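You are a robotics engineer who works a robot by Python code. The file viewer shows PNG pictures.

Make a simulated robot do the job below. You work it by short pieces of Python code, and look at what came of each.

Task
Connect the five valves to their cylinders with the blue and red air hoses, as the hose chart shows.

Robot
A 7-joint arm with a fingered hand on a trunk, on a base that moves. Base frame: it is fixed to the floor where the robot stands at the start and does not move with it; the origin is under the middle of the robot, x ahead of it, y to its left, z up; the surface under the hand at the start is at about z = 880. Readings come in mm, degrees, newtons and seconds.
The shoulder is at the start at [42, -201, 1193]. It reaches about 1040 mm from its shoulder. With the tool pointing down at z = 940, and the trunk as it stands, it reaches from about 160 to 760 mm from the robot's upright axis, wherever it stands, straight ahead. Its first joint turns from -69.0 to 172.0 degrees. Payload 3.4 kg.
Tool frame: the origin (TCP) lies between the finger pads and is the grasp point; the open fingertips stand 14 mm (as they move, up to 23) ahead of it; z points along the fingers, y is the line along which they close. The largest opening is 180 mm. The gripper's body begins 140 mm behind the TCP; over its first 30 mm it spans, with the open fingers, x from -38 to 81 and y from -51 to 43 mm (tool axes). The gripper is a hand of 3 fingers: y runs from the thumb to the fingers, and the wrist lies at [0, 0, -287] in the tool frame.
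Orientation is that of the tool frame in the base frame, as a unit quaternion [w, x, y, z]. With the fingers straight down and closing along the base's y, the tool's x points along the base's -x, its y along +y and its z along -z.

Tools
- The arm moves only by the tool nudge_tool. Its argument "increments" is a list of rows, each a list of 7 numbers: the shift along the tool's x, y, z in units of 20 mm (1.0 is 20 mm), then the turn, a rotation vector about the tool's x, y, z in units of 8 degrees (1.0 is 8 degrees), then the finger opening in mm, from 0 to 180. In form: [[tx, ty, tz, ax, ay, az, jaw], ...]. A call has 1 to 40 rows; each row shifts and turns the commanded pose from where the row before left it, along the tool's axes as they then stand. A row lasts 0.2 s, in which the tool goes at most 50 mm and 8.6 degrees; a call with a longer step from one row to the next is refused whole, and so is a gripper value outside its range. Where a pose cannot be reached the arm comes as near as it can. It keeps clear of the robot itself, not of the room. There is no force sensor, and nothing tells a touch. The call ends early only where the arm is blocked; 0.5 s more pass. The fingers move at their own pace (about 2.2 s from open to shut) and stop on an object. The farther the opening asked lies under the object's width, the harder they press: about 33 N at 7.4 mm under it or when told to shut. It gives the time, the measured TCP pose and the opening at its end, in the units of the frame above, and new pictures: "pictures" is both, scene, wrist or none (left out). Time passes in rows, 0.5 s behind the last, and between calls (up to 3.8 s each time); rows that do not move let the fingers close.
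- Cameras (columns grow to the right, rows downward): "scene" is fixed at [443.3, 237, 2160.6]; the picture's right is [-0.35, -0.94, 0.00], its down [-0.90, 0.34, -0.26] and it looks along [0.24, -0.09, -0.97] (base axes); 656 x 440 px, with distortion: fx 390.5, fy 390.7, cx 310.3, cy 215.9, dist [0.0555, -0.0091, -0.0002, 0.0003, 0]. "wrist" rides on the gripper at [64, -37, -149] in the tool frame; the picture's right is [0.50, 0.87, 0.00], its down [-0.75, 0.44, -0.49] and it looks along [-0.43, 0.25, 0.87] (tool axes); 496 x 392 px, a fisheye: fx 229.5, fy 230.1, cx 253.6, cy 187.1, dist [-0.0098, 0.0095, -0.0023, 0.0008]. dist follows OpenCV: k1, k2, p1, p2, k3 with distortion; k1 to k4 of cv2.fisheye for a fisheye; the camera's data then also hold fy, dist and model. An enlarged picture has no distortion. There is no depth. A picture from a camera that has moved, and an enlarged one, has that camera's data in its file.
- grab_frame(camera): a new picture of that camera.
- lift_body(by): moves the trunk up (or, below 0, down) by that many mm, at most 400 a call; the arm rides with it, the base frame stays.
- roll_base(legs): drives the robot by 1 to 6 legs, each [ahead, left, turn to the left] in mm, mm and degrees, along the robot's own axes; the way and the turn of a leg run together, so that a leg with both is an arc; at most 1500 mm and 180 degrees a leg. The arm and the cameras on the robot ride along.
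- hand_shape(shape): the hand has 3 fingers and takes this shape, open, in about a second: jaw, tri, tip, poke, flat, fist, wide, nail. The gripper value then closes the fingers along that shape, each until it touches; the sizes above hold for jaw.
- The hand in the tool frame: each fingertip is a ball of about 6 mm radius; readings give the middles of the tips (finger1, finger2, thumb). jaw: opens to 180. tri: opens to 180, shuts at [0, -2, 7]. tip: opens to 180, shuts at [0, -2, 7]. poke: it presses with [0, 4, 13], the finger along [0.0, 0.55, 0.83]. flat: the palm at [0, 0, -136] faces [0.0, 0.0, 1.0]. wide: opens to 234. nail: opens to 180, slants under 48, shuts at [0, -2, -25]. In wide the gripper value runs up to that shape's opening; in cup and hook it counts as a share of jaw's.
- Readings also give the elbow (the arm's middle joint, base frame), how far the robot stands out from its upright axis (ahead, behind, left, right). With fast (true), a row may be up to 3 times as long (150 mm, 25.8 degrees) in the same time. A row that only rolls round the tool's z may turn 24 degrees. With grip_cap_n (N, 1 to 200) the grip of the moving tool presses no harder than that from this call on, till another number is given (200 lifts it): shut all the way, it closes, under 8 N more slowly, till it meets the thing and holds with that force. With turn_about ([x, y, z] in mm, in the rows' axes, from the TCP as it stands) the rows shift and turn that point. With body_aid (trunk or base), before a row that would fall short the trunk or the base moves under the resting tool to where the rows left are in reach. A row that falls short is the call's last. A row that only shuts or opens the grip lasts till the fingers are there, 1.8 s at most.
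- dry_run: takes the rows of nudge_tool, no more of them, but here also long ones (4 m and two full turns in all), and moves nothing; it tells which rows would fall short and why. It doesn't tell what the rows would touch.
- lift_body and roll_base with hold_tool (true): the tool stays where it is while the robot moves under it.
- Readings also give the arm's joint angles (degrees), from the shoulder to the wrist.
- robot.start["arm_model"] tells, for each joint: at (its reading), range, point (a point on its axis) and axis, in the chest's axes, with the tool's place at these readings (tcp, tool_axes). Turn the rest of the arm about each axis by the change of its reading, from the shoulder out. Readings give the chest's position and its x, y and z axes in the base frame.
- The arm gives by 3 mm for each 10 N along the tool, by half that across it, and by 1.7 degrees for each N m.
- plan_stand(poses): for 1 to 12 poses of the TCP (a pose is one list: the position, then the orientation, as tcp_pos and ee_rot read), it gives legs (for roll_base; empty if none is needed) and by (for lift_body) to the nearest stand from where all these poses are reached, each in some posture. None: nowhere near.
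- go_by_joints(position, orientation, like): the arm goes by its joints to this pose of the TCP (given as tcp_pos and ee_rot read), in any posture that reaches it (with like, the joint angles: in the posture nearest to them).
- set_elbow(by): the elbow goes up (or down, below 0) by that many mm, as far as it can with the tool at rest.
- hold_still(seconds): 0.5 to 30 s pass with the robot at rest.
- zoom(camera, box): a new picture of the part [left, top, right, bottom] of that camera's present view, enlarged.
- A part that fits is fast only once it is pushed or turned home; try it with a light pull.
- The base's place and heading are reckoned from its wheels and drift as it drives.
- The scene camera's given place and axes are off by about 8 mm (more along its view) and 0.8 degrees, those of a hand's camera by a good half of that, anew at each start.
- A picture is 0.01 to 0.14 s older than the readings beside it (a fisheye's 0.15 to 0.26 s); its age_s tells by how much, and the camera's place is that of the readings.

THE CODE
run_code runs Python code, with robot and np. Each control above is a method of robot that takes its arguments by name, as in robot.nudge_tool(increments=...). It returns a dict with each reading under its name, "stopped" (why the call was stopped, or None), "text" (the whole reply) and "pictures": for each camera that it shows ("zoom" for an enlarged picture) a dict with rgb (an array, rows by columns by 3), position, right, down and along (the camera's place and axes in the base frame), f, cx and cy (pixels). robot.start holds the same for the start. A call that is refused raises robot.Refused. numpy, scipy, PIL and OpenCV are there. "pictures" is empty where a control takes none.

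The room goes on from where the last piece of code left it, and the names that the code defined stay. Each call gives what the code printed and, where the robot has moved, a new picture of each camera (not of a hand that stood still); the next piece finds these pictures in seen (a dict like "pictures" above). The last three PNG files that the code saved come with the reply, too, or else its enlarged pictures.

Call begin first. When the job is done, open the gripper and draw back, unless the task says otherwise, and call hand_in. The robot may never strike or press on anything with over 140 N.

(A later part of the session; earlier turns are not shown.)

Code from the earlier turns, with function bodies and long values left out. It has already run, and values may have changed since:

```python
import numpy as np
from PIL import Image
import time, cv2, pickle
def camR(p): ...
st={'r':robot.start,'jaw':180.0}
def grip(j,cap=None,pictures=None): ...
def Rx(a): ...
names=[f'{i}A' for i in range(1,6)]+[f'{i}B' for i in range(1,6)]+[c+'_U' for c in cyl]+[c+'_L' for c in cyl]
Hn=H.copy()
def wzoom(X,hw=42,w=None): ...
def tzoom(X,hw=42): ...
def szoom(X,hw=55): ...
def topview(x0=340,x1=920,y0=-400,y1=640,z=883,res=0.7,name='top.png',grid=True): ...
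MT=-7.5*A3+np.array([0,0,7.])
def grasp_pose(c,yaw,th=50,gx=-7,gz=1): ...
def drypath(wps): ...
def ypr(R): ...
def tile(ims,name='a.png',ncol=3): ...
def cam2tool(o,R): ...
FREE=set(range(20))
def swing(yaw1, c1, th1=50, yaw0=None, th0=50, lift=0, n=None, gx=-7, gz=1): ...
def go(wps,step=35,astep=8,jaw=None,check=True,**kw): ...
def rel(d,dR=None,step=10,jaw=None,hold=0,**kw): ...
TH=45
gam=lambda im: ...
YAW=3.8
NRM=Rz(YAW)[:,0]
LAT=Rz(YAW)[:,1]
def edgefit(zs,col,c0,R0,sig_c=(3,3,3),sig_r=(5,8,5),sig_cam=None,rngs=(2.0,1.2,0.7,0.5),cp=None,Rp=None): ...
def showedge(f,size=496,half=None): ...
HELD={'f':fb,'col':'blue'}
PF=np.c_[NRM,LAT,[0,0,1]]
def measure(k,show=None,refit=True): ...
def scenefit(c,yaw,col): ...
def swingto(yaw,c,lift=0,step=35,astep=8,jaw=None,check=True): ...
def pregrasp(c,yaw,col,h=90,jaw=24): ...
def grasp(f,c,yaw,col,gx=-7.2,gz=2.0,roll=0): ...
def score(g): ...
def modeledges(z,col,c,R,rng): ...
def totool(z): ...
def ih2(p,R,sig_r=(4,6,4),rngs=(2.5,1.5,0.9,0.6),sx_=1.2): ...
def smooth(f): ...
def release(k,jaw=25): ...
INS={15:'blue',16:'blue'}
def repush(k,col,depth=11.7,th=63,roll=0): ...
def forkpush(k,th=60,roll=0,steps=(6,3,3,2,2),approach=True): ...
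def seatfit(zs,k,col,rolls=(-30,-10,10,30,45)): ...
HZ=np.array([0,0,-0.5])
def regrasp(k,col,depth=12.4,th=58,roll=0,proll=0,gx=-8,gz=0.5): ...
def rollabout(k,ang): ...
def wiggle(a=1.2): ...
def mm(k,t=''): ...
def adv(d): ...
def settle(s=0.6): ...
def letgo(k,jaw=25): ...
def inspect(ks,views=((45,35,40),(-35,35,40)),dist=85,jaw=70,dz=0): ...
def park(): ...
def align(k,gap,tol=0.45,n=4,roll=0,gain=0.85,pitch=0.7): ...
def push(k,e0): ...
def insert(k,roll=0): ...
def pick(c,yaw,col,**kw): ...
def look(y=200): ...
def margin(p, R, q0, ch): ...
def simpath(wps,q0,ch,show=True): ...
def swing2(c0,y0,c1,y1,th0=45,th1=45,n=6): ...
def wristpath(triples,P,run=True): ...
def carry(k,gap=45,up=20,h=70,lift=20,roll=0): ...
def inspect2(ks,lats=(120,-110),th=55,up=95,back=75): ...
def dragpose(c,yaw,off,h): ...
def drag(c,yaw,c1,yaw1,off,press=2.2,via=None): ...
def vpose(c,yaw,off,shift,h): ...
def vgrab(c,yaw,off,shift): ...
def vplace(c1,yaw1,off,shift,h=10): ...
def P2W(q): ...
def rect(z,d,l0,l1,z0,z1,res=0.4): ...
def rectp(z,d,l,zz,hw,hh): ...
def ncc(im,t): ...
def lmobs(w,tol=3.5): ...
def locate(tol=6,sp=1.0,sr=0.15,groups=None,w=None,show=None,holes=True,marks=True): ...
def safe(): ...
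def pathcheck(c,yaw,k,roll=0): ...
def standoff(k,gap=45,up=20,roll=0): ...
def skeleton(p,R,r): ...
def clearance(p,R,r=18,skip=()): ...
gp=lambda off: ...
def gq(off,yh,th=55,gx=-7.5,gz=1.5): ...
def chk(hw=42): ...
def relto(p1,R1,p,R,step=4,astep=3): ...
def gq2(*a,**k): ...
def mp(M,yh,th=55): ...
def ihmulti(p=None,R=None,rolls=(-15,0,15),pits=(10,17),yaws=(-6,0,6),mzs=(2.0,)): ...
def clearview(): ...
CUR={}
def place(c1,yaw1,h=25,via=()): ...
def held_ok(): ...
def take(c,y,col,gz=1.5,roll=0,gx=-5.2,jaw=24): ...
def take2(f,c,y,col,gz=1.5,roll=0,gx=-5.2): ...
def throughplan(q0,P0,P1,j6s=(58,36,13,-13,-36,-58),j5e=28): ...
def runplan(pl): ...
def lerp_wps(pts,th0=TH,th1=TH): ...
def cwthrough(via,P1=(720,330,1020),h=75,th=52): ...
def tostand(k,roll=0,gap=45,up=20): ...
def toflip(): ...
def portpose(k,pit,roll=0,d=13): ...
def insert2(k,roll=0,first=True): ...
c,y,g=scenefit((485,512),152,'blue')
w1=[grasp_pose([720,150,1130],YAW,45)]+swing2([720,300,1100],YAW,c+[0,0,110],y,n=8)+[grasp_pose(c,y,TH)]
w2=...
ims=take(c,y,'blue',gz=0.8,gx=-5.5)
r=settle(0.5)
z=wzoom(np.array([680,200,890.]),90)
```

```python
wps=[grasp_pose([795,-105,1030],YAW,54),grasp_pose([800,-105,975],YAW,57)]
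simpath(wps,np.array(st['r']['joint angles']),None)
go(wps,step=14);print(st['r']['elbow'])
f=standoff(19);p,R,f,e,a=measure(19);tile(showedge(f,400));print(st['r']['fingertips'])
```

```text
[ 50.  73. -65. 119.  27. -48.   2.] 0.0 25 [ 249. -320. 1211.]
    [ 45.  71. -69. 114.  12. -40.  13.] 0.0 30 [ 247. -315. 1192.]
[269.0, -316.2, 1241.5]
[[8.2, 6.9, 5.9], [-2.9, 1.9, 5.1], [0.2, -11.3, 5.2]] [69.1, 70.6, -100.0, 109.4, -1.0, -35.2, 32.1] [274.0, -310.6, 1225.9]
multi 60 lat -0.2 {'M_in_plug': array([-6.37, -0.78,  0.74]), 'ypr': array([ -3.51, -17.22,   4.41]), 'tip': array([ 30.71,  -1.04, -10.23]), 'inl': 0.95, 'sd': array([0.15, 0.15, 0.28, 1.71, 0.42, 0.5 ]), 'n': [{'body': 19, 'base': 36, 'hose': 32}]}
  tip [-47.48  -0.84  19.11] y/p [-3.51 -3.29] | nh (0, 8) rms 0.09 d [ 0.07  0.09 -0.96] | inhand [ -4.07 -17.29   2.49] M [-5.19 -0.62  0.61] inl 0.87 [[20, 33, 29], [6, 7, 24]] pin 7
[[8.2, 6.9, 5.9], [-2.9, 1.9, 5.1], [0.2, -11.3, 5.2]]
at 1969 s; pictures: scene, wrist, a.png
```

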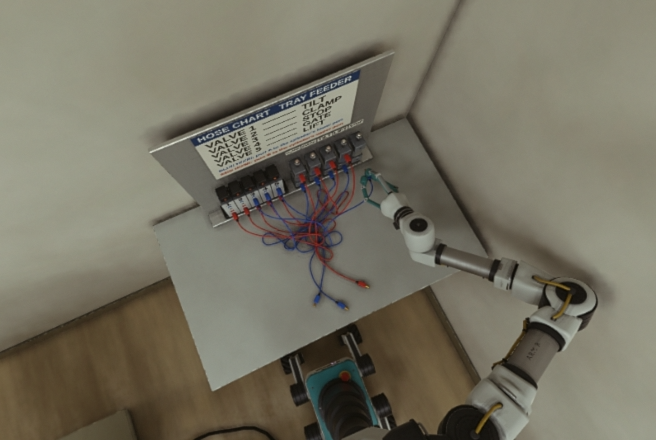

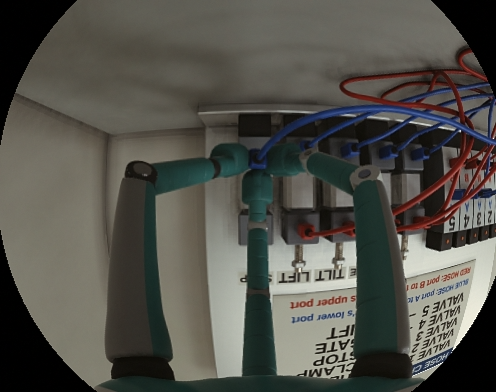

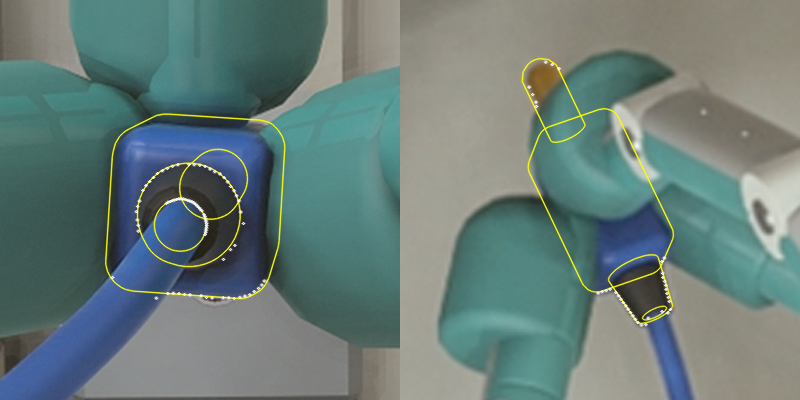

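```python
ok,ims=insert2(19);print(ok)
if ok:
    fs=inspect2([19],lats=(150,-50),up=150);ims+=sum([showedge(f,400) for f in fs],[]);print(st['r']['elbow'])
    topview(400,900,-150,420,res=0.5)
tile(ims,ncol=4)
```

```text
tip [-47.65  -0.88  19.09] y/p [-3.56 -3.35] | nh (0, 8) rms 0.09 d [ 0.07  0.09 -0.96] | inhand [ -4.12 -17.35   1.51] M [-5.02 -0.6   0.6 ] inl 0.92 [[17, 36, 30], [5, 10, 20]] pin 10
  tip [-11.47  -0.18   0.03] y/p [-0.12  0.92] | nh (0, 8) rms 0.16 d [-0.35 -0.56 -0.17] | inhand [ -3.96 -17.18   2.61] M [-4.67 -0.67  0.49] inl 0.84 [[21, 37, 31], [5, 12, 23]] pin 12
aligned [-11.47  -0.28   0.28] [-0.12  0.13]
  tip [-11.28  -0.16   0.03] y/p [-0.14  0.92] | nh (0, 8) rms 0.16 d [-0.35 -0.56 -0.17] | inhand [ -3.98 -17.18   2.65] M [-4.86 -0.7   0.5 ] inl 0.85 [[24, 35, 31], [5, 15, 22]] pin 15
  tip [-3.54 -0.2   0.51] y/p [-0.75  1.17] | nh (0, 8) rms 0.07 d [ 0.47 -0.19 -0.75] | inhand [ -4.56 -16.65   2.72] M [-5.46 -0.65  0.52] inl 0.90 [[23, 34, 29], [5, 7, 21]] pin 7
  tip [-3.53 -0.37  0.26] y/p [-0.97  0.89] | nh (0, 8) rms 0.07 d [ 0.43 -0.22 -0.71] | inhand [ -4.79 -16.93   2.41] M [-5.52 -0.64  0.54] inl 0.87 [[25, 39, 31], [5, 7, 25]] pin 7
aligned [-3.53 -0.47  0.57] [-0.97  0.19]
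  tip [4.64 1.1  1.09] y/p [0.1  2.09] | nh (0, 6) rms 0.18 d [-0.09 -0.58 -0.32] | inhand [ -3.62 -15.78   1.31] M [-4.19 -0.66  0.81] inl 0.89 [[22, 41, 29], [4, 2, 22]] pin 2
    entered cmd 6.5 M [-25.56   0.36   0.78]
   rear offset [ 0.94 -0.03]
  tip [13.78  0.85  0.45] y/p [0.68 0.29] | nh (0, 5) rms 0.15 d [-0.07 -0.22 -0.17] | inhand [ -3.21 -17.46   1.13] M [-3.64 -0.75  1.07] inl 0.96 [[22, 35, 31], [5, 23]] pin 0
    pushed cmd 19.0 M [-15.86  -0.29   1.34]
  tip [13.85  0.23  0.51] y/p [-0.23 -0.02] | nh (0, 5) rms 0.21 d [-0.41 -0.06 -0.21] | inhand [ -4.4  -18.01   0.62] M [-3.27 -0.47  1.13] inl 0.90 [[20, 35, 32], [4, 24]] pin 0
    wiggled cmd 19.0 M [-15.42  -0.15   1.63]
  tip [13.82  0.99  0.73] y/p [0.94 0.38] | nh (0, 5) rms 0.21 d [-0.43 -0.05 -0.21] | inhand [ -3.16 -17.69   1.03] M [-2.74 -0.58  1.1 ] inl 0.91 [[21, 36, 32], [4, 27]] pin 0
    wiggled cmd 20.8 M [-14.91  -0.09   1.63]
  tip [ 17.59   4.52 -10.2 ] y/p [  7.85 -18.29] | nh (0, 4) rms 0.11 d [-0.02  0.31 -0.37] | inhand [  4.93 -36.49   3.47] M [-5.1  -2.4   4.55] inl 0.83 [[19, 7, 10], [1, 5]] pin 0
    wiggled cmd 22.6 M [-9.93 -1.81  3.82]
  tip [12.31  3.56 -9.36] y/p [  5.11 -17.82] | nh (0, 6) rms 0.13 d [-0.24  0.43 -0.62] | inhand [  1.69 -36.23   1.05] M [-5.26 -1.99  3.54] inl 0.82 [[19, 12, 14], [8, 2]] pin 0
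    pulled cmd 12.7 M [-16.08  -0.97   3.57]
False
at 1994 s; pictures: scene, wrist, a.png
```

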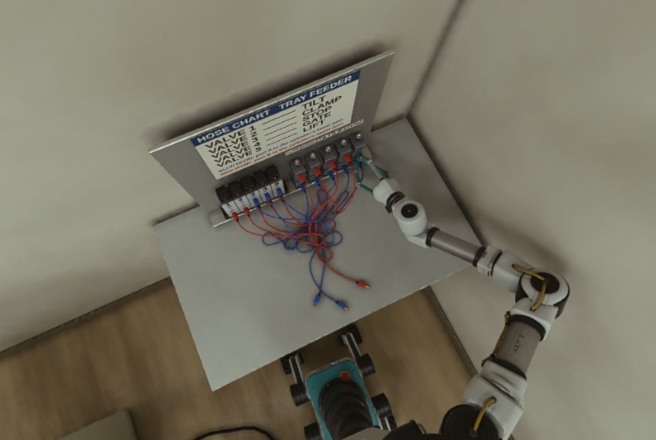

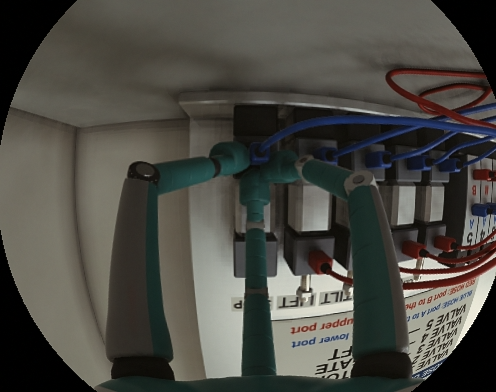

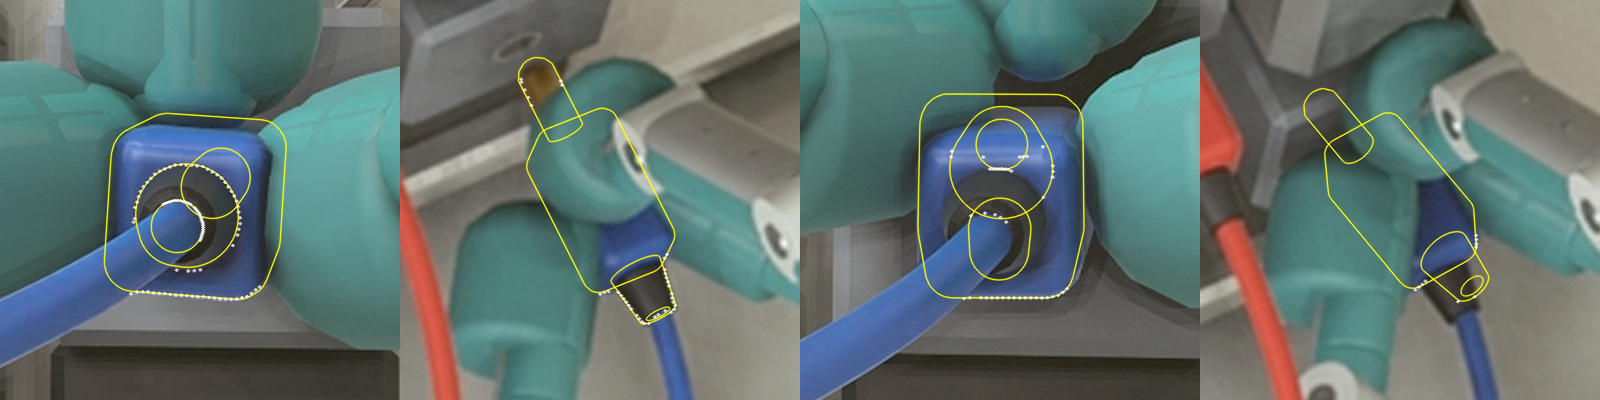

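```python
letgo(19)
fs=inspect2([19],lats=(150,-50),up=150);ims=sum([showedge(f,400) for f in fs],[]);print(st['r']['elbow'])
fs=inspect2([18,19],lats=(-60,170),up=120,back=100);ims+=sum([showedge(f,400) for f in fs],[]);print(st['r']['elbow'])
tile(ims,ncol=3)
```

```text
view 150 (3, 13) [-0.83  0.23 -0.28] [88.3, 57.7, -100.5, 126.0, 25.6, -64.8, 23.3]
view -50 (1, 4) [-0.61  0.29  0.01] [87.4, 76.9, -98.1, 116.4, 37.1, -41.8, 1.5]
STOP_L tip [13.45  0.1  -0.73] centre [-12.54   0.29  -1.33] [-0.42  1.34 -1.12] 0.93 170 [[-0.0, 0.0, -0.0], [0.0, -0.0, 0.0]]
[249.1, -325.6, 1285.4]
view -60 (0, 6) [-0.73  0.07 -0.22] [82.7, 79.0, -98.7, 120.4, 28.3, -41.3, 8.3]
view 170 (3, 18) [-0.34 -0.03 -0.14] [83.3, 53.8, -101.1, 129.1, 19.2, -70.5, 29.0]
LIFT_L tip [13.3   0.41 -0.4 ] centre [-12.7    0.41  -0.12] [ 0.   -0.6   2.12] 0.95 169 [[-0.2, -0.0, -0.2], [0.2, 0.0, 0.2]]
STOP_L tip [12.6   0.   -0.09] centre [-13.39   0.34  -0.66] [-0.74  1.25  0.2 ] 0.91 166 [[-0.1, -0.0, -0.2], [0.1, 0.0, 0.2]]
[381.8, -245.9, 1256.1]
at 2011 s; pictures: scene, wrist, a.png
```

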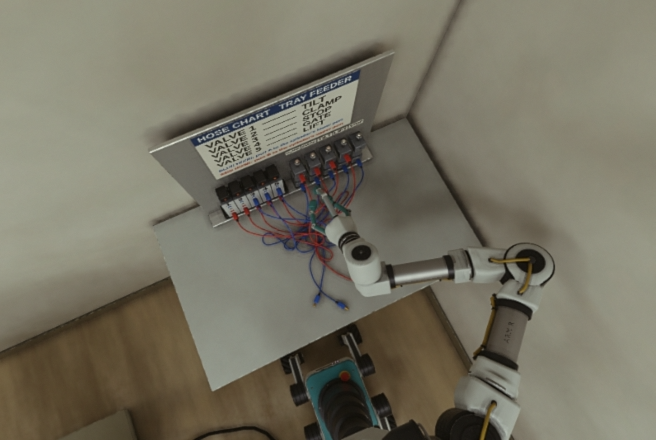

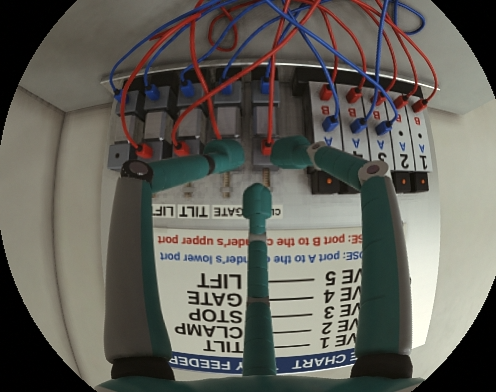

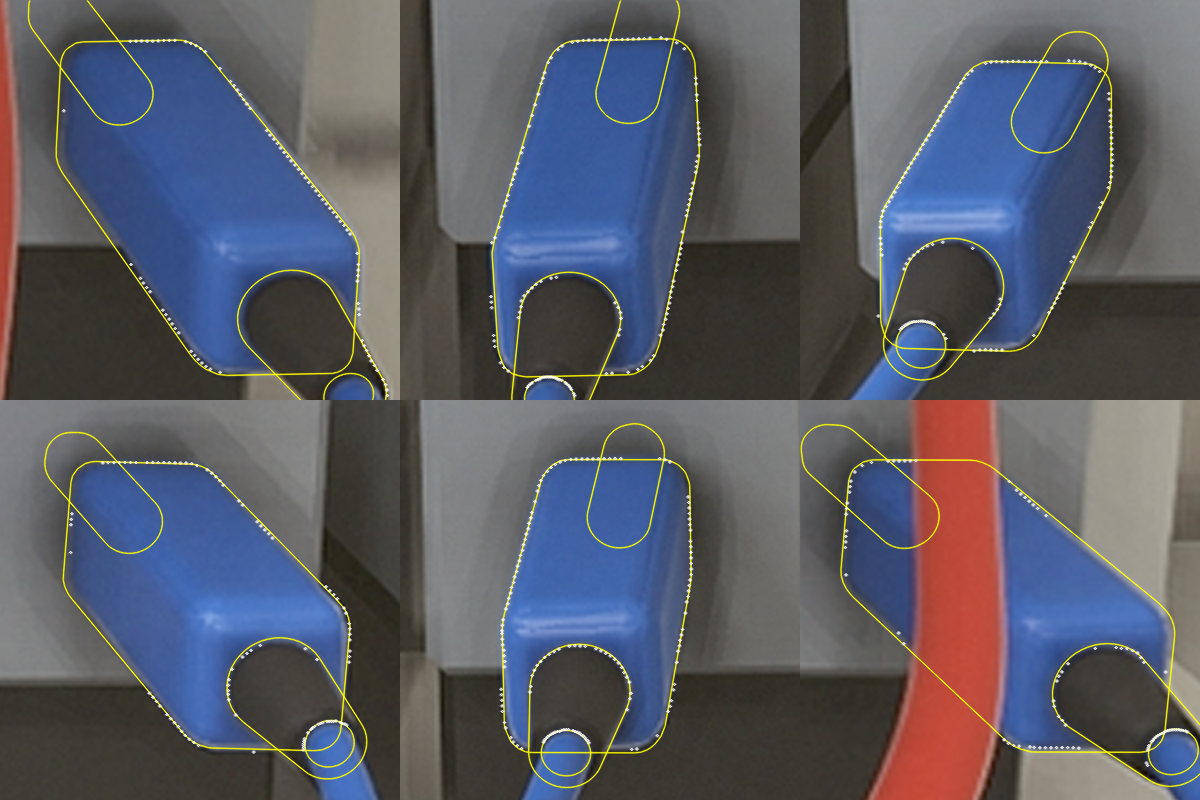

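```python
FREE.discard(19)
p,R=regrasp(19,'blue',depth=12.7,th=58,gx=-8,gz=0.3)
HELD['gx']=-7;f=ihmulti(rolls=(0,),pits=(10,15),yaws=(-3,2),mzs=(0.5,));mm(19,'regrasped');ims=showedge(HELD['f'],400)
adv(4.0);mm(19,'pushed');wiggle();settle();mm(19,'wiggled');ims+=showedge(HELD['f'],400);tile(ims,ncol=4);print(st['r']['fingertips'])
```

```text
err [ 6.99  0.6  -0.15]
[[8.5, 6.9, 5.7], [-4.6, 3.7, 3.6], [-0.1, -11.9, 5.7]]
multi 57 lat 0.1 {'M_in_plug': array([-7.04, -0.81, -1.15]), 'ypr': array([ -1.91, -13.71,  -2.19]), 'tip': array([32.37, -0.22, -6.75]), 'inl': 1.0, 'sd': array([0.16, 0.17, 0.28, 2.15, 0.46, 0.54]), 'n': [{'body': 12, 'base': 33, 'hose': 31}]}
  tip [13.47  0.42  0.25] y/p [-1.45 -0.23] | nh (0, 4) rms 0.10 d [ 0.18  0.16 -0.51] | inhand [ -1.66 -13.62  -0.15] M [-8.51 -0.98 -0.92] inl 0.94 [[13, 34, 31], [1, 20]] pin 0
    regrasped cmd 14.0 M [-21.06   0.32  -0.54]
  tip [13.95  0.22 -0.26] y/p [-2.05 -0.81] | nh (0, 4) rms 0.12 d [-0.56  0.13  0.69] | inhand [ -2.1  -14.29  -0.13] M [-7.25 -1.13 -0.08] inl 0.90 [[16, 35, 29], [2, 21]] pin 0
    pushed cmd 18.0 M [-19.32   0.28   0.13]
  tip [13.9  -0.41 -0.03] y/p [-3.19 -0.86] | nh (0, 3) rms 0.08 d [-0.46  0.18  0.77] | inhand [ -3.24 -14.35   0.1 ] M [-6.89 -1.14  0.04] inl 0.94 [[13, 33, 31], [1, 21]] pin 0
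    wiggled cmd 18.0 M [-19.     0.28   0.48]
[[8.0, 8.3, 7.1], [-2.5, 2.1, 3.2], [-0.1, -11.9, 6.4]]
at 2026 s; pictures: scene, wrist, a.png
```

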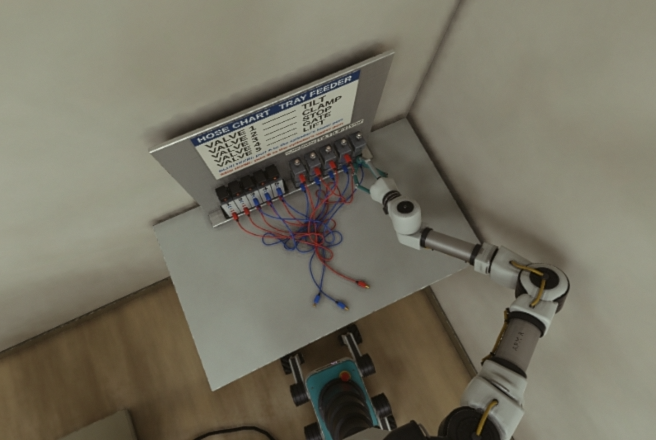

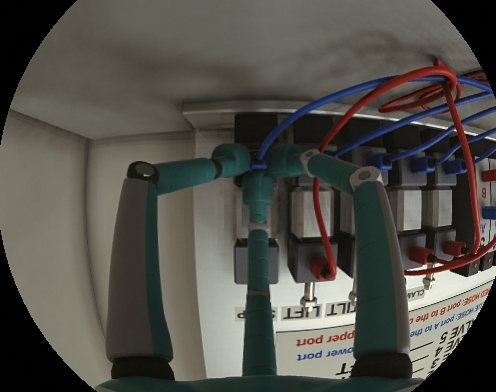

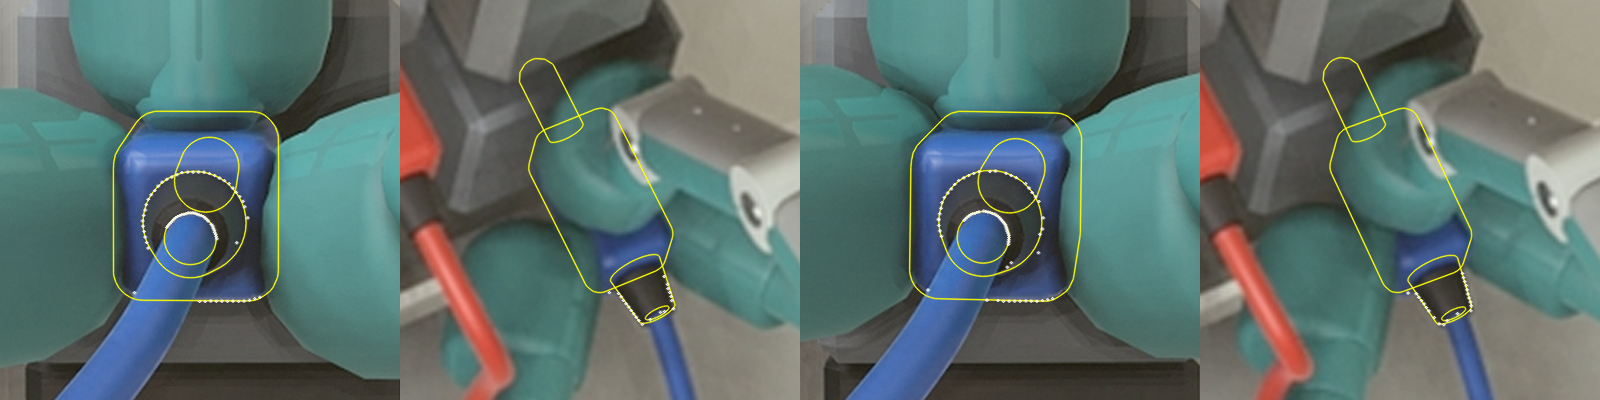

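```python
adv(2.0);wiggle();settle();mm(19,'wiggled')
adv(1.5);wiggle(0.8);settle();mm(19,'wiggled');print(st['r']['fingertips'])
adv(13.5-st['cmd']);mm(19,'pulled');adv(-2.0);mm(19,'pulled more');adv(4.5);mm(19,'rest');tile(showedge(HELD['f'],400))
```

```text
tip [14.51  0.01  0.71] y/p [-2.13  0.62] | nh (0, 3) rms 0.13 d [-0.2   0.34 -0.04] | inhand [ -2.23 -12.84   2.55] M [-6.18 -1.3   0.99] inl 0.95 [[15, 33, 29], [23]] pin 0
    wiggled cmd 20.0 M [-17.7   -0.15   1.28]
  tip [14.03 -0.02  0.3 ] y/p [-2.12  0.06] | nh (0, 3) rms 0.12 d [-0.13  0.39 -0.11] | inhand [ -2.17 -13.39   1.53] M [-5.13 -1.22  1.24] inl 0.90 [[14, 32, 32], [4, 21]] pin 0
    wiggled cmd 21.5 M [-17.12  -0.13   1.46]
[[8.0, 8.3, 7.1], [-1.7, 2.4, 3.2], [-0.1, -11.9, 6.4]]
  tip [13.87  0.25  0.02] y/p [-1.74  0.94] | nh (0, 3) rms 0.11 d [ 0.44 -0.37 -0.18] | inhand [ -1.83 -12.64   3.21] M [-7.35 -1.49  1.01] inl 0.93 [[15, 32, 32], [2, 22]] pin 0
    pulled cmd 13.5 M [-19.52  -0.29   0.39]
  tip [13.51  0.8   1.02] y/p [-2.07  1.6 ] | nh (0, 4) rms 0.29 d [-0.03 -0.5  -0.59] | inhand [ -2.09 -12.08   2.48] M [-6.36 -1.46  0.69] inl 0.95 [[15, 33, 31], [4, 25]] pin 0
    pulled more cmd 11.5 M [-18.88   0.47   0.74]
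  tip [13.57  0.25  1.64] y/p [-2.53  1.59] | nh (0, 3) rms 0.34 d [-0.25  0.24 -0.47] | inhand [ -2.59 -11.76   2.8 ] M [-5.78 -0.98  0.92] inl 0.86 [[19, 27, 32], [5, 26]] pin 0
    rest cmd 16.0 M [-18.23   0.62   1.61]
at 2038 s; pictures: scene, wrist, a.png
```

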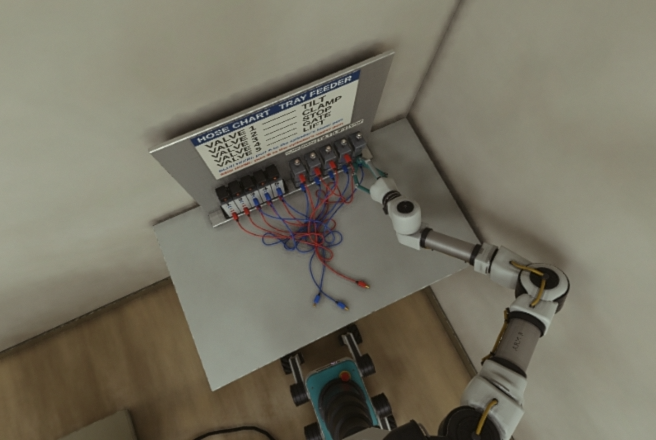

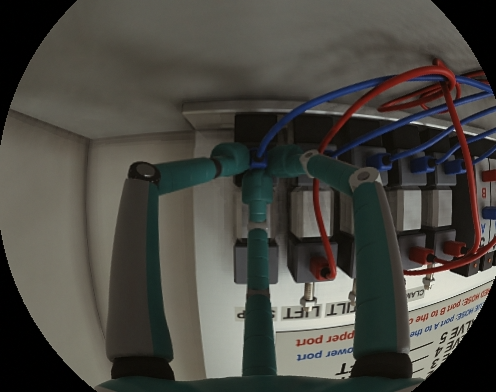

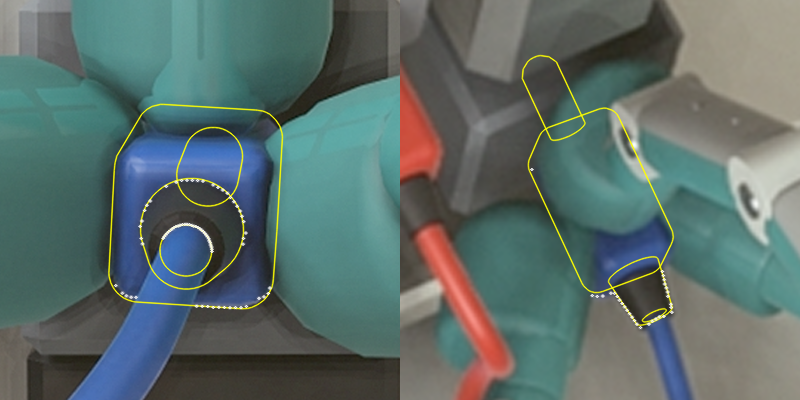

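```python
grip(25);settle(0.5);rel(-12*NRM+[0,-3,14],step=6);rel(-50*NRM+[0,-15,30],step=12);rel([0,0,60],step=15);settle(0.6)
fs=inspect2([18,19],lats=(-60,170),up=120,back=100);ims=sum([showedge(f,400) for f in fs],[]);print(st['r']['elbow'])
zs=szoom((Hn[18]+Hn[19])/2-15*NRM)
tile(ims,ncol=4)
```

```text
view -60 (0, 6) [ 0.04 -0.9  -0.22] [87.5, 79.2, -103.3, 121.1, 28.4, -41.4, 9.1]
view 170 (3, 18) [-0.09 -0.13 -0.67] [84.1, 53.8, -101.8, 128.9, 19.3, -70.3, 29.2]
LIFT_L tip [12.69 -0.1   0.11] centre [-13.31   0.38   0.14] [-1.05 -0.07  0.02] 0.98 140 [[-0.0, -0.0, -0.1], [0.0, 0.0, 0.0]]
STOP_L tip [12.62 -0.2  -0.14] centre [-13.37   0.7   -0.43] [-1.98  0.64  3.42] 0.94 174 [[-0.0, -0.0, -0.1], [0.0, 0.0, 0.1]]
[383.2, -247.2, 1254.0]
at 2050 s; pictures: scene, wrist, a.png
```

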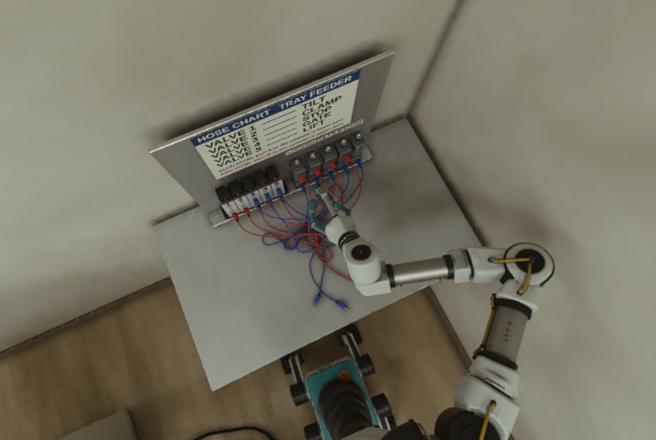

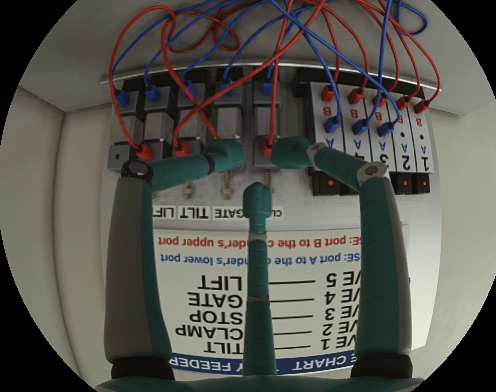

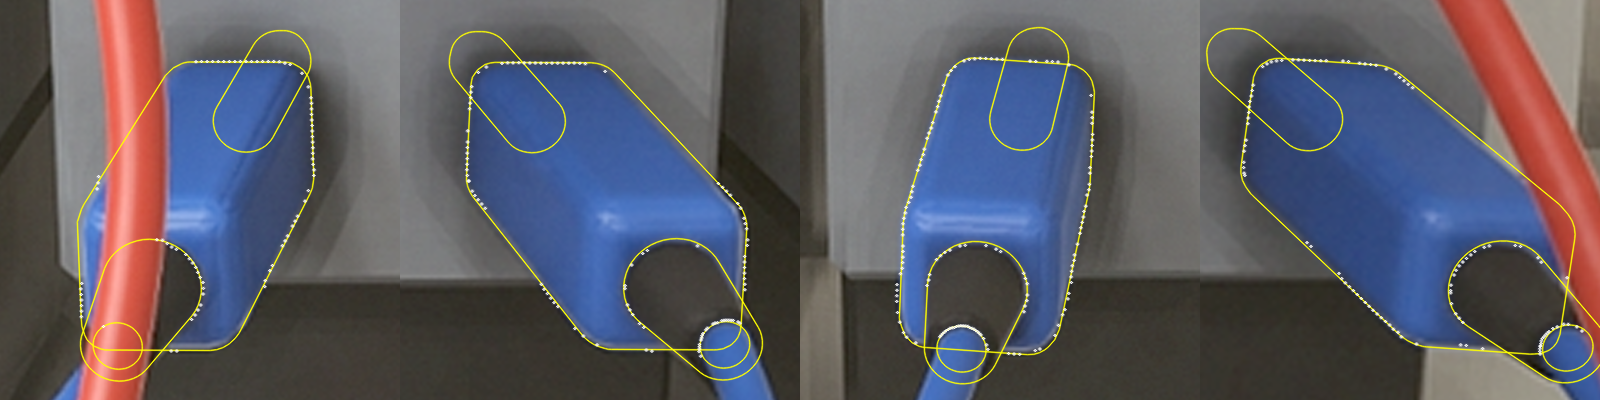

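```python
go([grasp_pose([720,330,1130],20,45)],step=30);st['yaw']=20;go(swing(60,[620,480,1100],th1=45,th0=45,yaw0=20));st['yaw']=60;settle(1)
def scenecheck(ks):
    ims=[]
    for k in ks:
        zs=szoom(Hn[k]-13*NRM);best=None
        for ro in (-25,-12,0,12,35):
            f=edgefit([zs],INS[k],Hn[k]-13*NRM+[0,0,-0.3],PF@Rx(ro),sig_c=(3,0.6,0.05),sig_r=(8,0.3,1.5),sig_cam=[0.01],rngs=(2,1.2,0.8,0.6));s=score(f)
            if best is None or s>best[0]: best=(s,f)
        f=best[1];print(names[k],((f['c']+26*f['R'][:,0]-Hn[k])@PF).round(2),ypr(PF.T@f['R']).round(1),round(f['inl'],2),f['n']);ims+=showedge(f,300)
    return ims
tile(scenecheck([15,16,17,18,19,10,11,12,13]),ncol=5)
```

```text
CLAMP_L [12.48 -0.   -0.31] [-0.3  0.1 -9.7] 0.83 [{'body': 46, 'pin': 2, 'boot': 11}]
GATE_L [12.52  0.17 -0.3 ] [ 0.3  0.  -4.8] 0.93 [{'body': 56, 'pin': 2, 'boot': 9}]
TILT_L [14.2   0.5  -0.33] [ 0.8 -0.1 -6.7] 0.96 [{'body': 47, 'boot': 22}]
LIFT_L [12.28  0.65 -0.45] [ 0.  -0.  -6.4] 0.9 [{'body': 62, 'pin': 4, 'boot': 13}]
STOP_L [13.34  0.28 -0.11] [-1.7 -0.1 -5.9] 0.96 [{'body': 61, 'boot': 22}]
CLAMP_U [12.17  0.08 -0.29] [-1.1  0.  -3.7] 0.93 [{'body': 72, 'boot': 12}]
GATE_U [13.54  0.37 -0.31] [-0.2 -0.  -2.8] 0.96 [{'body': 52, 'boot': 20}]
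TILT_U [14.18  0.26 -0.43] [  0.1  -0.  -16.9] 0.94 [{'body': 46, 'boot': 18}]
LIFT_U [13.74  0.23 -0.26] [-0.1 -0.  -5.1] 0.87 [{'body': 60, 'boot': 19}]
at 2056 s; pictures: scene, wrist, a.png
```

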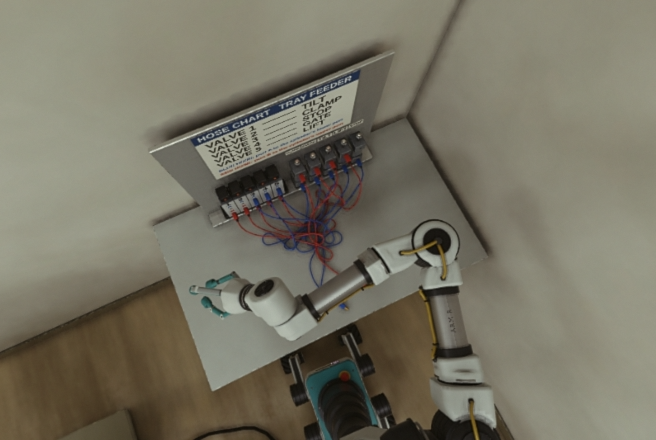

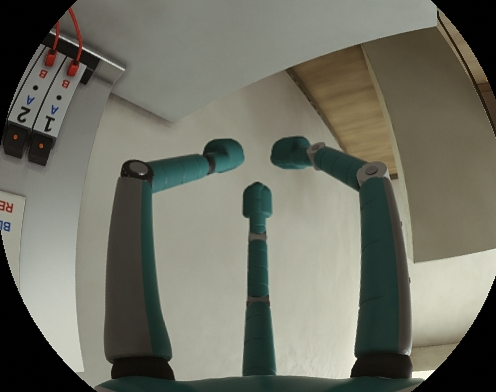

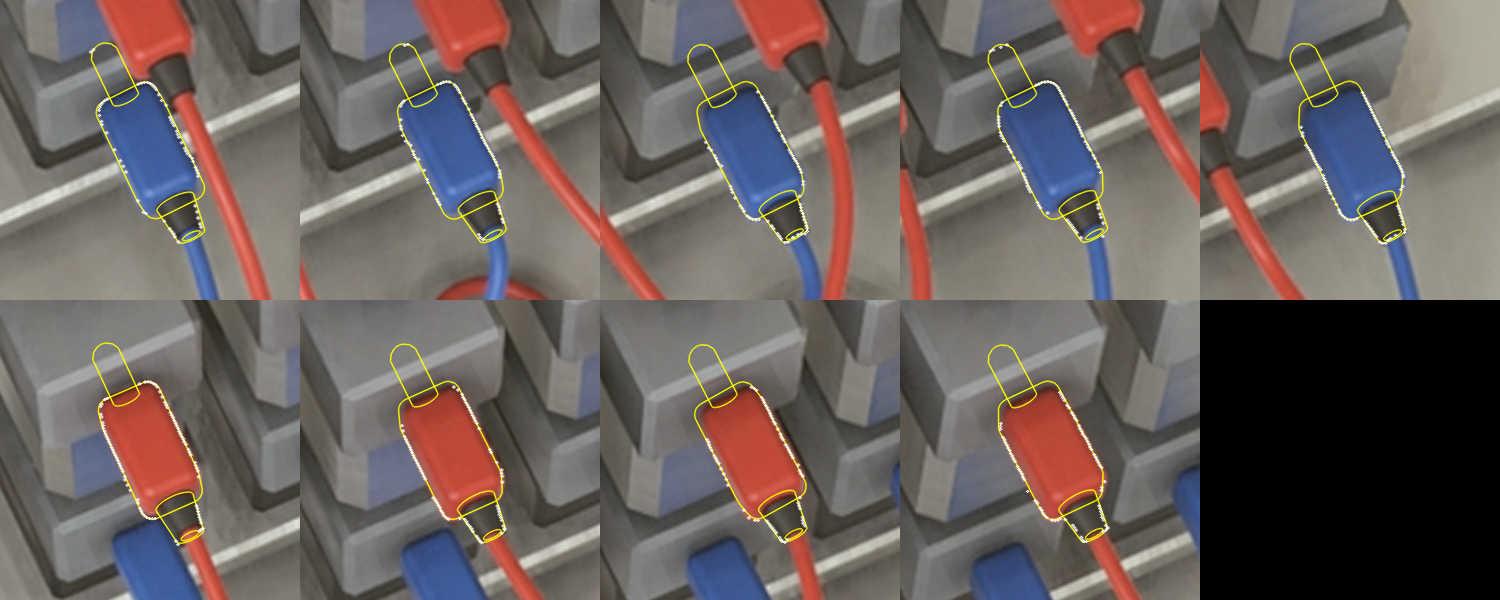

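```python
def strip(k,z,dz=6.0,xr=(-44,14),yr=22,res=0.1):
    xs=np.arange(xr[1],xr[0],-res);ys=np.arange(yr,-yr,-res);X,Y=np.meshgrid(xs,ys,indexing='ij')
    P=Hn[k]+X[...,None]*NRM+Y[...,None]*LAT+[0,0,dz];c=(P-z['position'])@camR(z)
    return cv2.remap(z['rgb'],(z['f']*c[...,0]/c[...,2]+z['cx']).astype(np.float32),(z['f']*c[...,1]/c[...,2]+z['cy']).astype(np.float32),cv2.INTER_CUBIC),xs,ys
def chroma(im,col):
    im=im.astype(float);return (im[...,2]-0.5*(im[...,0]+im[...,1])) if col=='blue' else (im[...,0]-0.5*(im[...,1]+im[...,2]))
def edges_scene(ks):
    ims=[]
    for k in ks:
        acc=[strip(k,szoom(Hn[k]-13*NRM)) for _ in range(3)];im=np.mean([a[0] for a in acc],0);xs,ys=acc[0][1:]
        ch=chroma(im,INS[k]);pr=ch[:,np.abs(ys)<3].mean(1);mid=np.median(pr[(xs<-4)&(xs>-10)]);bg=np.median(pr[(xs>2)&(xs<4)])
        i=np.where((pr>(mid+bg)/2)&(xs<4))[0][0];fr=xs[i]
        im2=np.mean([strip(k,szoom(Hn[k]-13*NRM),dz=2.5)[0] for _ in range(2)],0);ch2=chroma(im2,INS[k])
        row=ch2[(xs<-36)&(xs>-38)].mean(0);j=np.argmax(cv2.blur(row[None],(25,1))[0]*(np.abs(ys)<5));pr2=ch2[:,j-8:j+9].mean(1)
        lo=pr2[(xs<-29)&(xs>-32)].min();hi=np.median(pr2[(xs<-36.5)&(xs>-39)]);i2=np.where((pr2>(lo+hi)/2)&(xs<-32))[0][0]
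        print(names[k],'front edge',round(fr,2),'boot end',round(xs[i2],2),'y',round(ys[j],1))
        o=np.clip(im*1.3,0,255).astype(np.uint8)[:,70:-70].copy();cv2.line(o,(0,140),(40,140),(255,255,0));cv2.line(o,(260,140),(300,140),(255,255,0));ims.append(o)
    return ims
tile(edges_scene([15,16,17,18,19,10,11,12,13]),ncol=5)
```

```text
CLAMP_L front edge -2.1 boot end -34.2 y 1.3
GATE_L front edge -1.9 boot end -34.1 y 0.7
TILT_L front edge -1.9 boot end -34.1 y 0.7
LIFT_L front edge -2.0 boot end -34.2 y 2.1
STOP_L front edge -2.7 boot end -34.8 y 3.0
CLAMP_U front edge -2.2 boot end -34.6 y 1.3
GATE_U front edge -2.1 boot end -34.4 y 1.3
TILT_U front edge -1.7 boot end -34.0 y 1.2
LIFT_U front edge -2.1 boot end -34.6 y 1.1
at 2056 s; pictures: a.png
```

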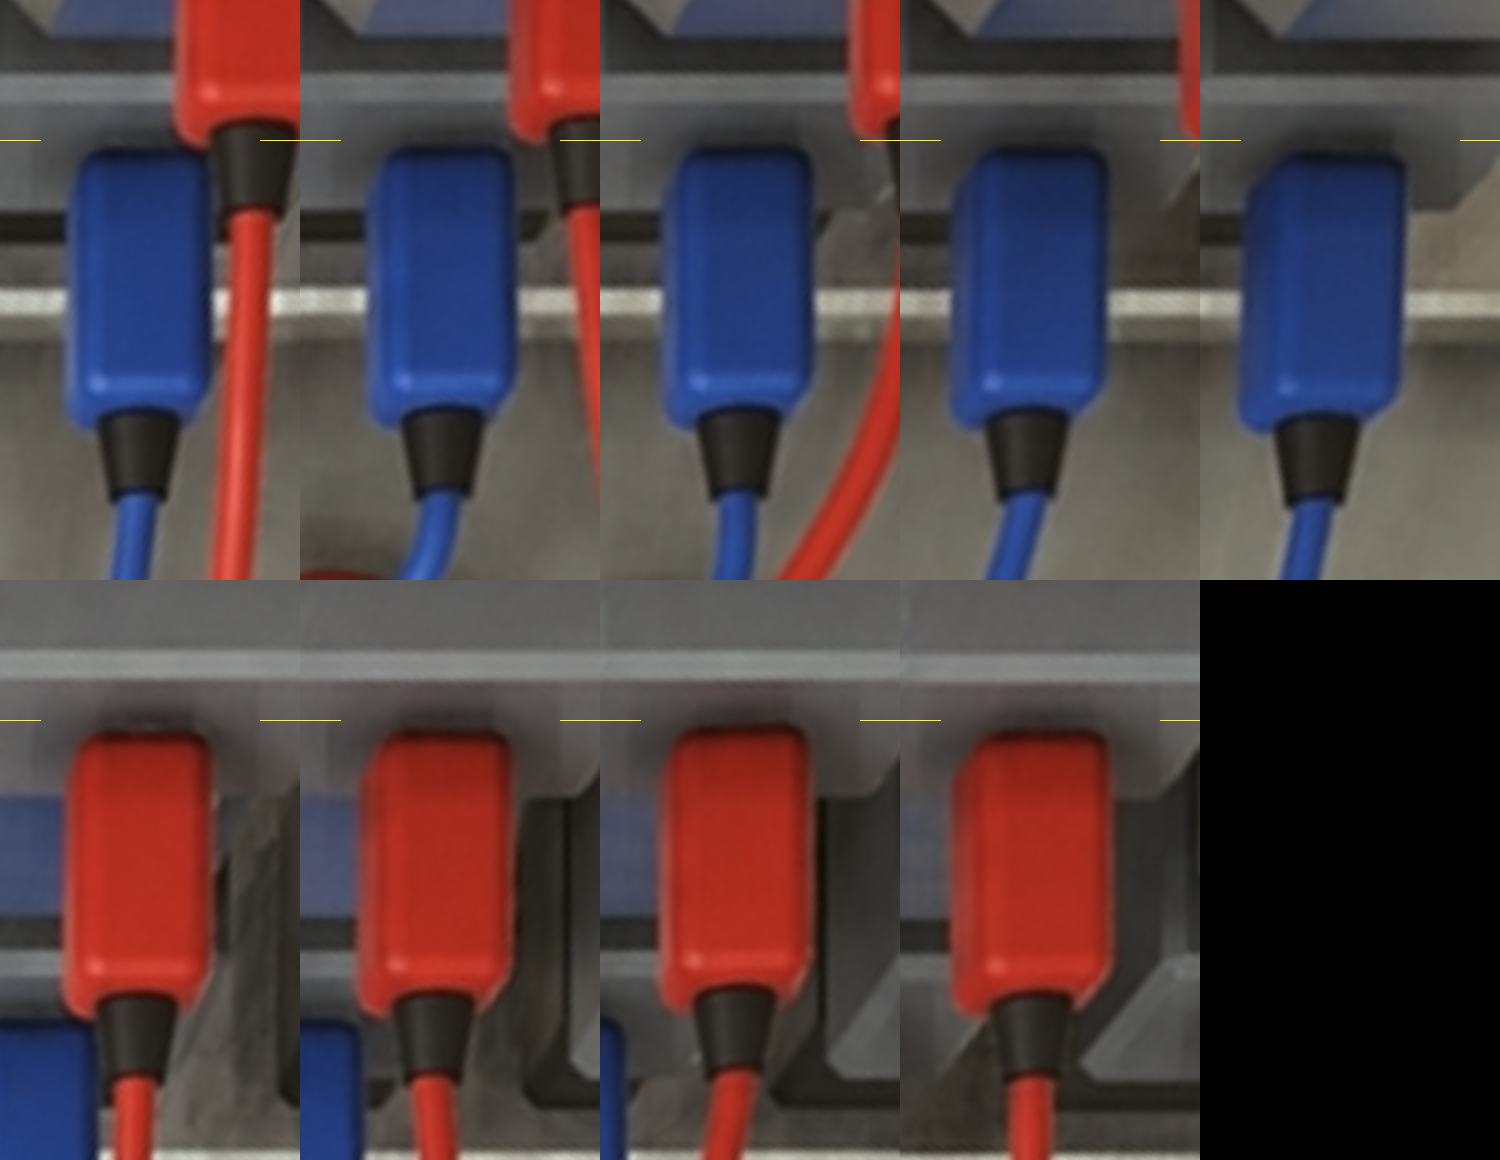

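```python
def bootpush(k,roll=0,th=58,dist=9.0,jaw=11,side=0):
    def gp(off):
        p,R=grasp_pose(Hn[k]+HZ+(13-26)*NRM,YAW,th,-17.5,0);c=Hn[k]+HZ;Q=PF@Rx(roll)@PF.T
        return c+Q@(p+PF@np.array(off,float)-c),Q@R
    def where():
        L=locate(tol=4,sp=0.8,sr=0.1);p,R=cam2tool(L['o'],L['R']);return p,R
    go([gp([-40,side,70]),gp([-8,0,18])],step=18,astep=6,jaw=26);st['yaw']=YAW;settle(1)
    p,R=where();p1,R1=gp([-3,0,0]);rel(p1-p,R1@R.T,step=5);settle(0.8)
    p,R=where();print('err',(p1-p)@PF);rel(p1-p,step=3);settle(0.6)
    grip(jaw,cap=40);r=settle(0.5);p,R=where();m0=(p+R@MT-Hn[k])@PF;print('closed',m0,r['fingertips']);ims=[gam(tzoom([0,0,7],45)['rgb'][::-1,::-1])];st['cmd']=0
    for d in (6,dist-3):
        adv(d);p,R=where();m=(p+R@MT-Hn[k])@PF;print('cmd',st['cmd'],'M',m,'F~',round((st['cmd']-(m[0]-m0[0]))/0.26),st['r']['fingertips'])
    wiggle(1.0);settle();p,R=where();m=(p+R@MT-Hn[k])@PF;print('wiggled M',m,'F~',round((st['cmd']-(m[0]-m0[0]))/0.26),st['r']['fingertips'])
    ims+=[gam(tzoom([0,0,7],45)['rgb'][::-1,::-1]),szoom(Hn[k]-15*NRM)['rgb']]
    adv(-st['cmd']);grip(25);settle(0.5);rel(-6*NRM+[0,0,16],step=6);rel(-45*NRM+side*LAT+[0,0,55],step=15);settle(0.6)
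    return ims
go(swing(YAW,[740,200,1120],th1=50,th0=45,yaw0=st['yaw']));st['yaw']=YAW
go([grasp_pose([790,-100,1090],YAW,55)],step=25)
ims=bootpush(19,side=-15)
go([grasp_pose([760,60,1130],YAW,50)],step=25);settle(0.5)
tile(ims+edges_scene([18,19]),ncol=5)
```

```text
err [-0.07  0.43 -0.6 ]
closed [-32.44  -0.59  -0.41] [[11.0, 5.7, 7.1], [-10.7, 6.2, 6.8], [0.5, -11.4, 6.9]]
cmd 6 M [-27.74  -0.51  -1.06] F~ 5 [[11.0, 7.5, 7.2], [-10.7, 6.2, 6.8], [-0.4, -12.8, 7.1]]
cmd 12.0 M [-22.38   0.14  -0.46] F~ 7 [[11.0, 7.5, 7.2], [-10.7, 6.2, 6.8], [0.4, -12.8, 7.8]]
wiggled M [-22.21   0.38  -0.61] F~ 7 [[11.1, 7.4, 6.4], [-10.7, 6.2, 6.8], [0.4, -11.3, 7.3]]
LIFT_L front edge -2.0 boot end -34.3 y 2.1
STOP_L front edge -2.6 boot end -34.6 y 0.3
at 2089 s; pictures: scene, wrist
```

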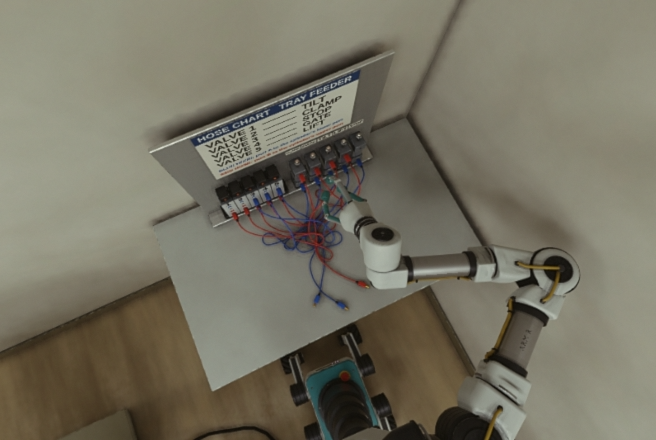

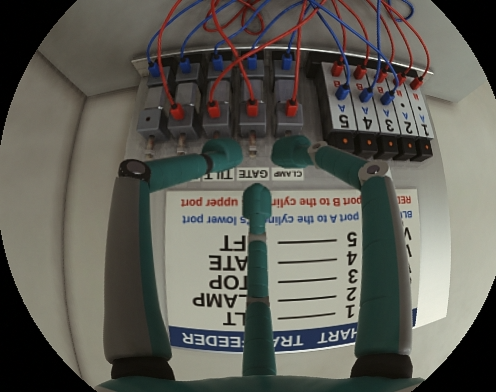

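View a.png

```text
The path a.png is not an absolute path, it should start with `/`. Maybe you meant /a.png?
```

```python
import os;print(os.path.abspath('a.png'),[i.shape for i in ims]);tile(ims,name='b.png')
```

```text
/workdir/runs/start0/a.png [(496, 496, 3), (496, 496, 3), (444, 656, 3)]
at 2089 s; pictures: b.png
```

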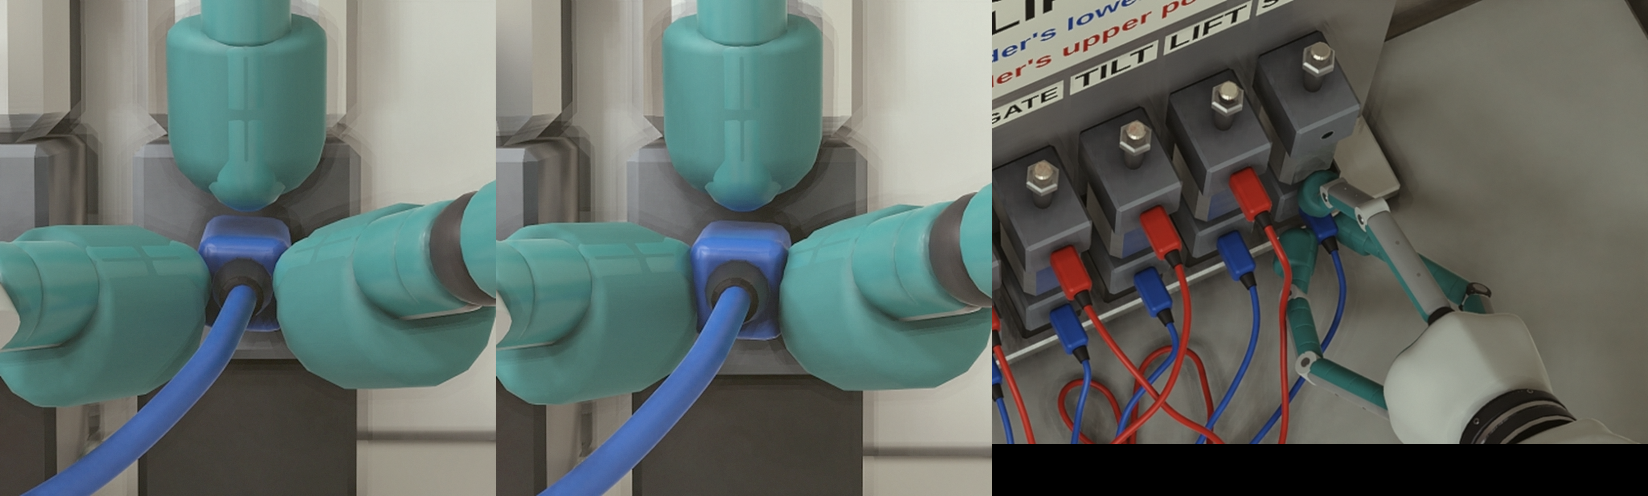

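```python
def firmpush(k,roll=0,th=58,dist=8.0,jaw=4,side=0,gx=-9.0,gz=-0.5):
    def gp(off):
        p,R=grasp_pose(Hn[k]+HZ+(13-26)*NRM,YAW,th,gx,gz);c=Hn[k]+HZ;Q=PF@Rx(roll)@PF.T
        return c+Q@(p+PF@np.array(off,float)-c),Q@R
    def where():
        L=locate(tol=4,sp=0.8,sr=0.1);p,R=cam2tool(L['o'],L['R']);return p,R
    go([gp([-50,side,70]),gp([-14,0,18])],step=18,astep=6,jaw=26);st['yaw']=YAW;settle(1)
    p,R=where();p1,R1=gp([-5,0,0]);rel(p1-p,R1@R.T,step=5);settle(0.8)
    p,R=where();p1,R1=gp([0,0,0]);print('err',(p1-p)@PF);rel(p1-p,step=3);settle(0.6)
    grip(jaw,cap=45);r=settle(0.6);p,R=where();m0=(p+R@MT-Hn[k])@PF;print('closed',m0,r['fingertips']);ims=[gam(tzoom([0,0,7],45)['rgb'][::-1,::-1])];st['cmd']=0
    def rp(t):
        p,R=where();m=(p+R@MT-Hn[k])@PF;print(t,'cmd',st['cmd'],'M',m,'F~',round((st['cmd']-(m[0]-m0[0]))/0.26),st['r']['fingertips']);return m
    adv(dist-2.5);rp('push');wiggle(1.0);settle();m=rp('wiggled')
    if m[0]<-16.5: adv(2.5);wiggle(1.0);settle();rp('wiggled')
    ims+=[gam(tzoom([0,0,7],45)['rgb'][::-1,::-1])]
    adv(-(st['cmd']-3));grip(26,cap=40);settle(0.5);rel(-12*NRM+[0,0,15],step=6);rel(-45*NRM+side*LAT+[0,0,55],step=15);settle(0.6)
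    return ims
go([grasp_pose([790,-100,1090],YAW,55)],step=25)
ims=firmpush(19,side=-15,dist=9)
go([grasp_pose([760,60,1130],YAW,50)],step=25);settle(0.5)
tile(ims+edges_scene([18,19]),name='b.png',ncol=5)
```

```text
err [ 5.31  0.62 -0.25]
closed [-21.47  -2.23   3.17] [[-4.6, 6.0, 1.9], [0.1, -4.5, 1.7], [-0.1, -7.0, 2.9]]
push cmd 6.5 M [-15.09  -1.65   1.83] F~ 0 [[-2.9, 5.1, 4.4], [-6.9, -2.9, 6.9], [0.0, -10.9, 6.6]]
wiggled cmd 6.5 M [-14.95  -1.19   2.39] F~ 0 [[-2.7, 5.1, 6.3], [-6.9, -2.9, 6.9], [-0.5, -12.1, 6.8]]
LIFT_L front edge -2.1 boot end -34.2 y 2.0
STOP_L front edge -3.1 boot end -35.6 y 2.6
at 2114 s; pictures: scene, wrist, b.png
```

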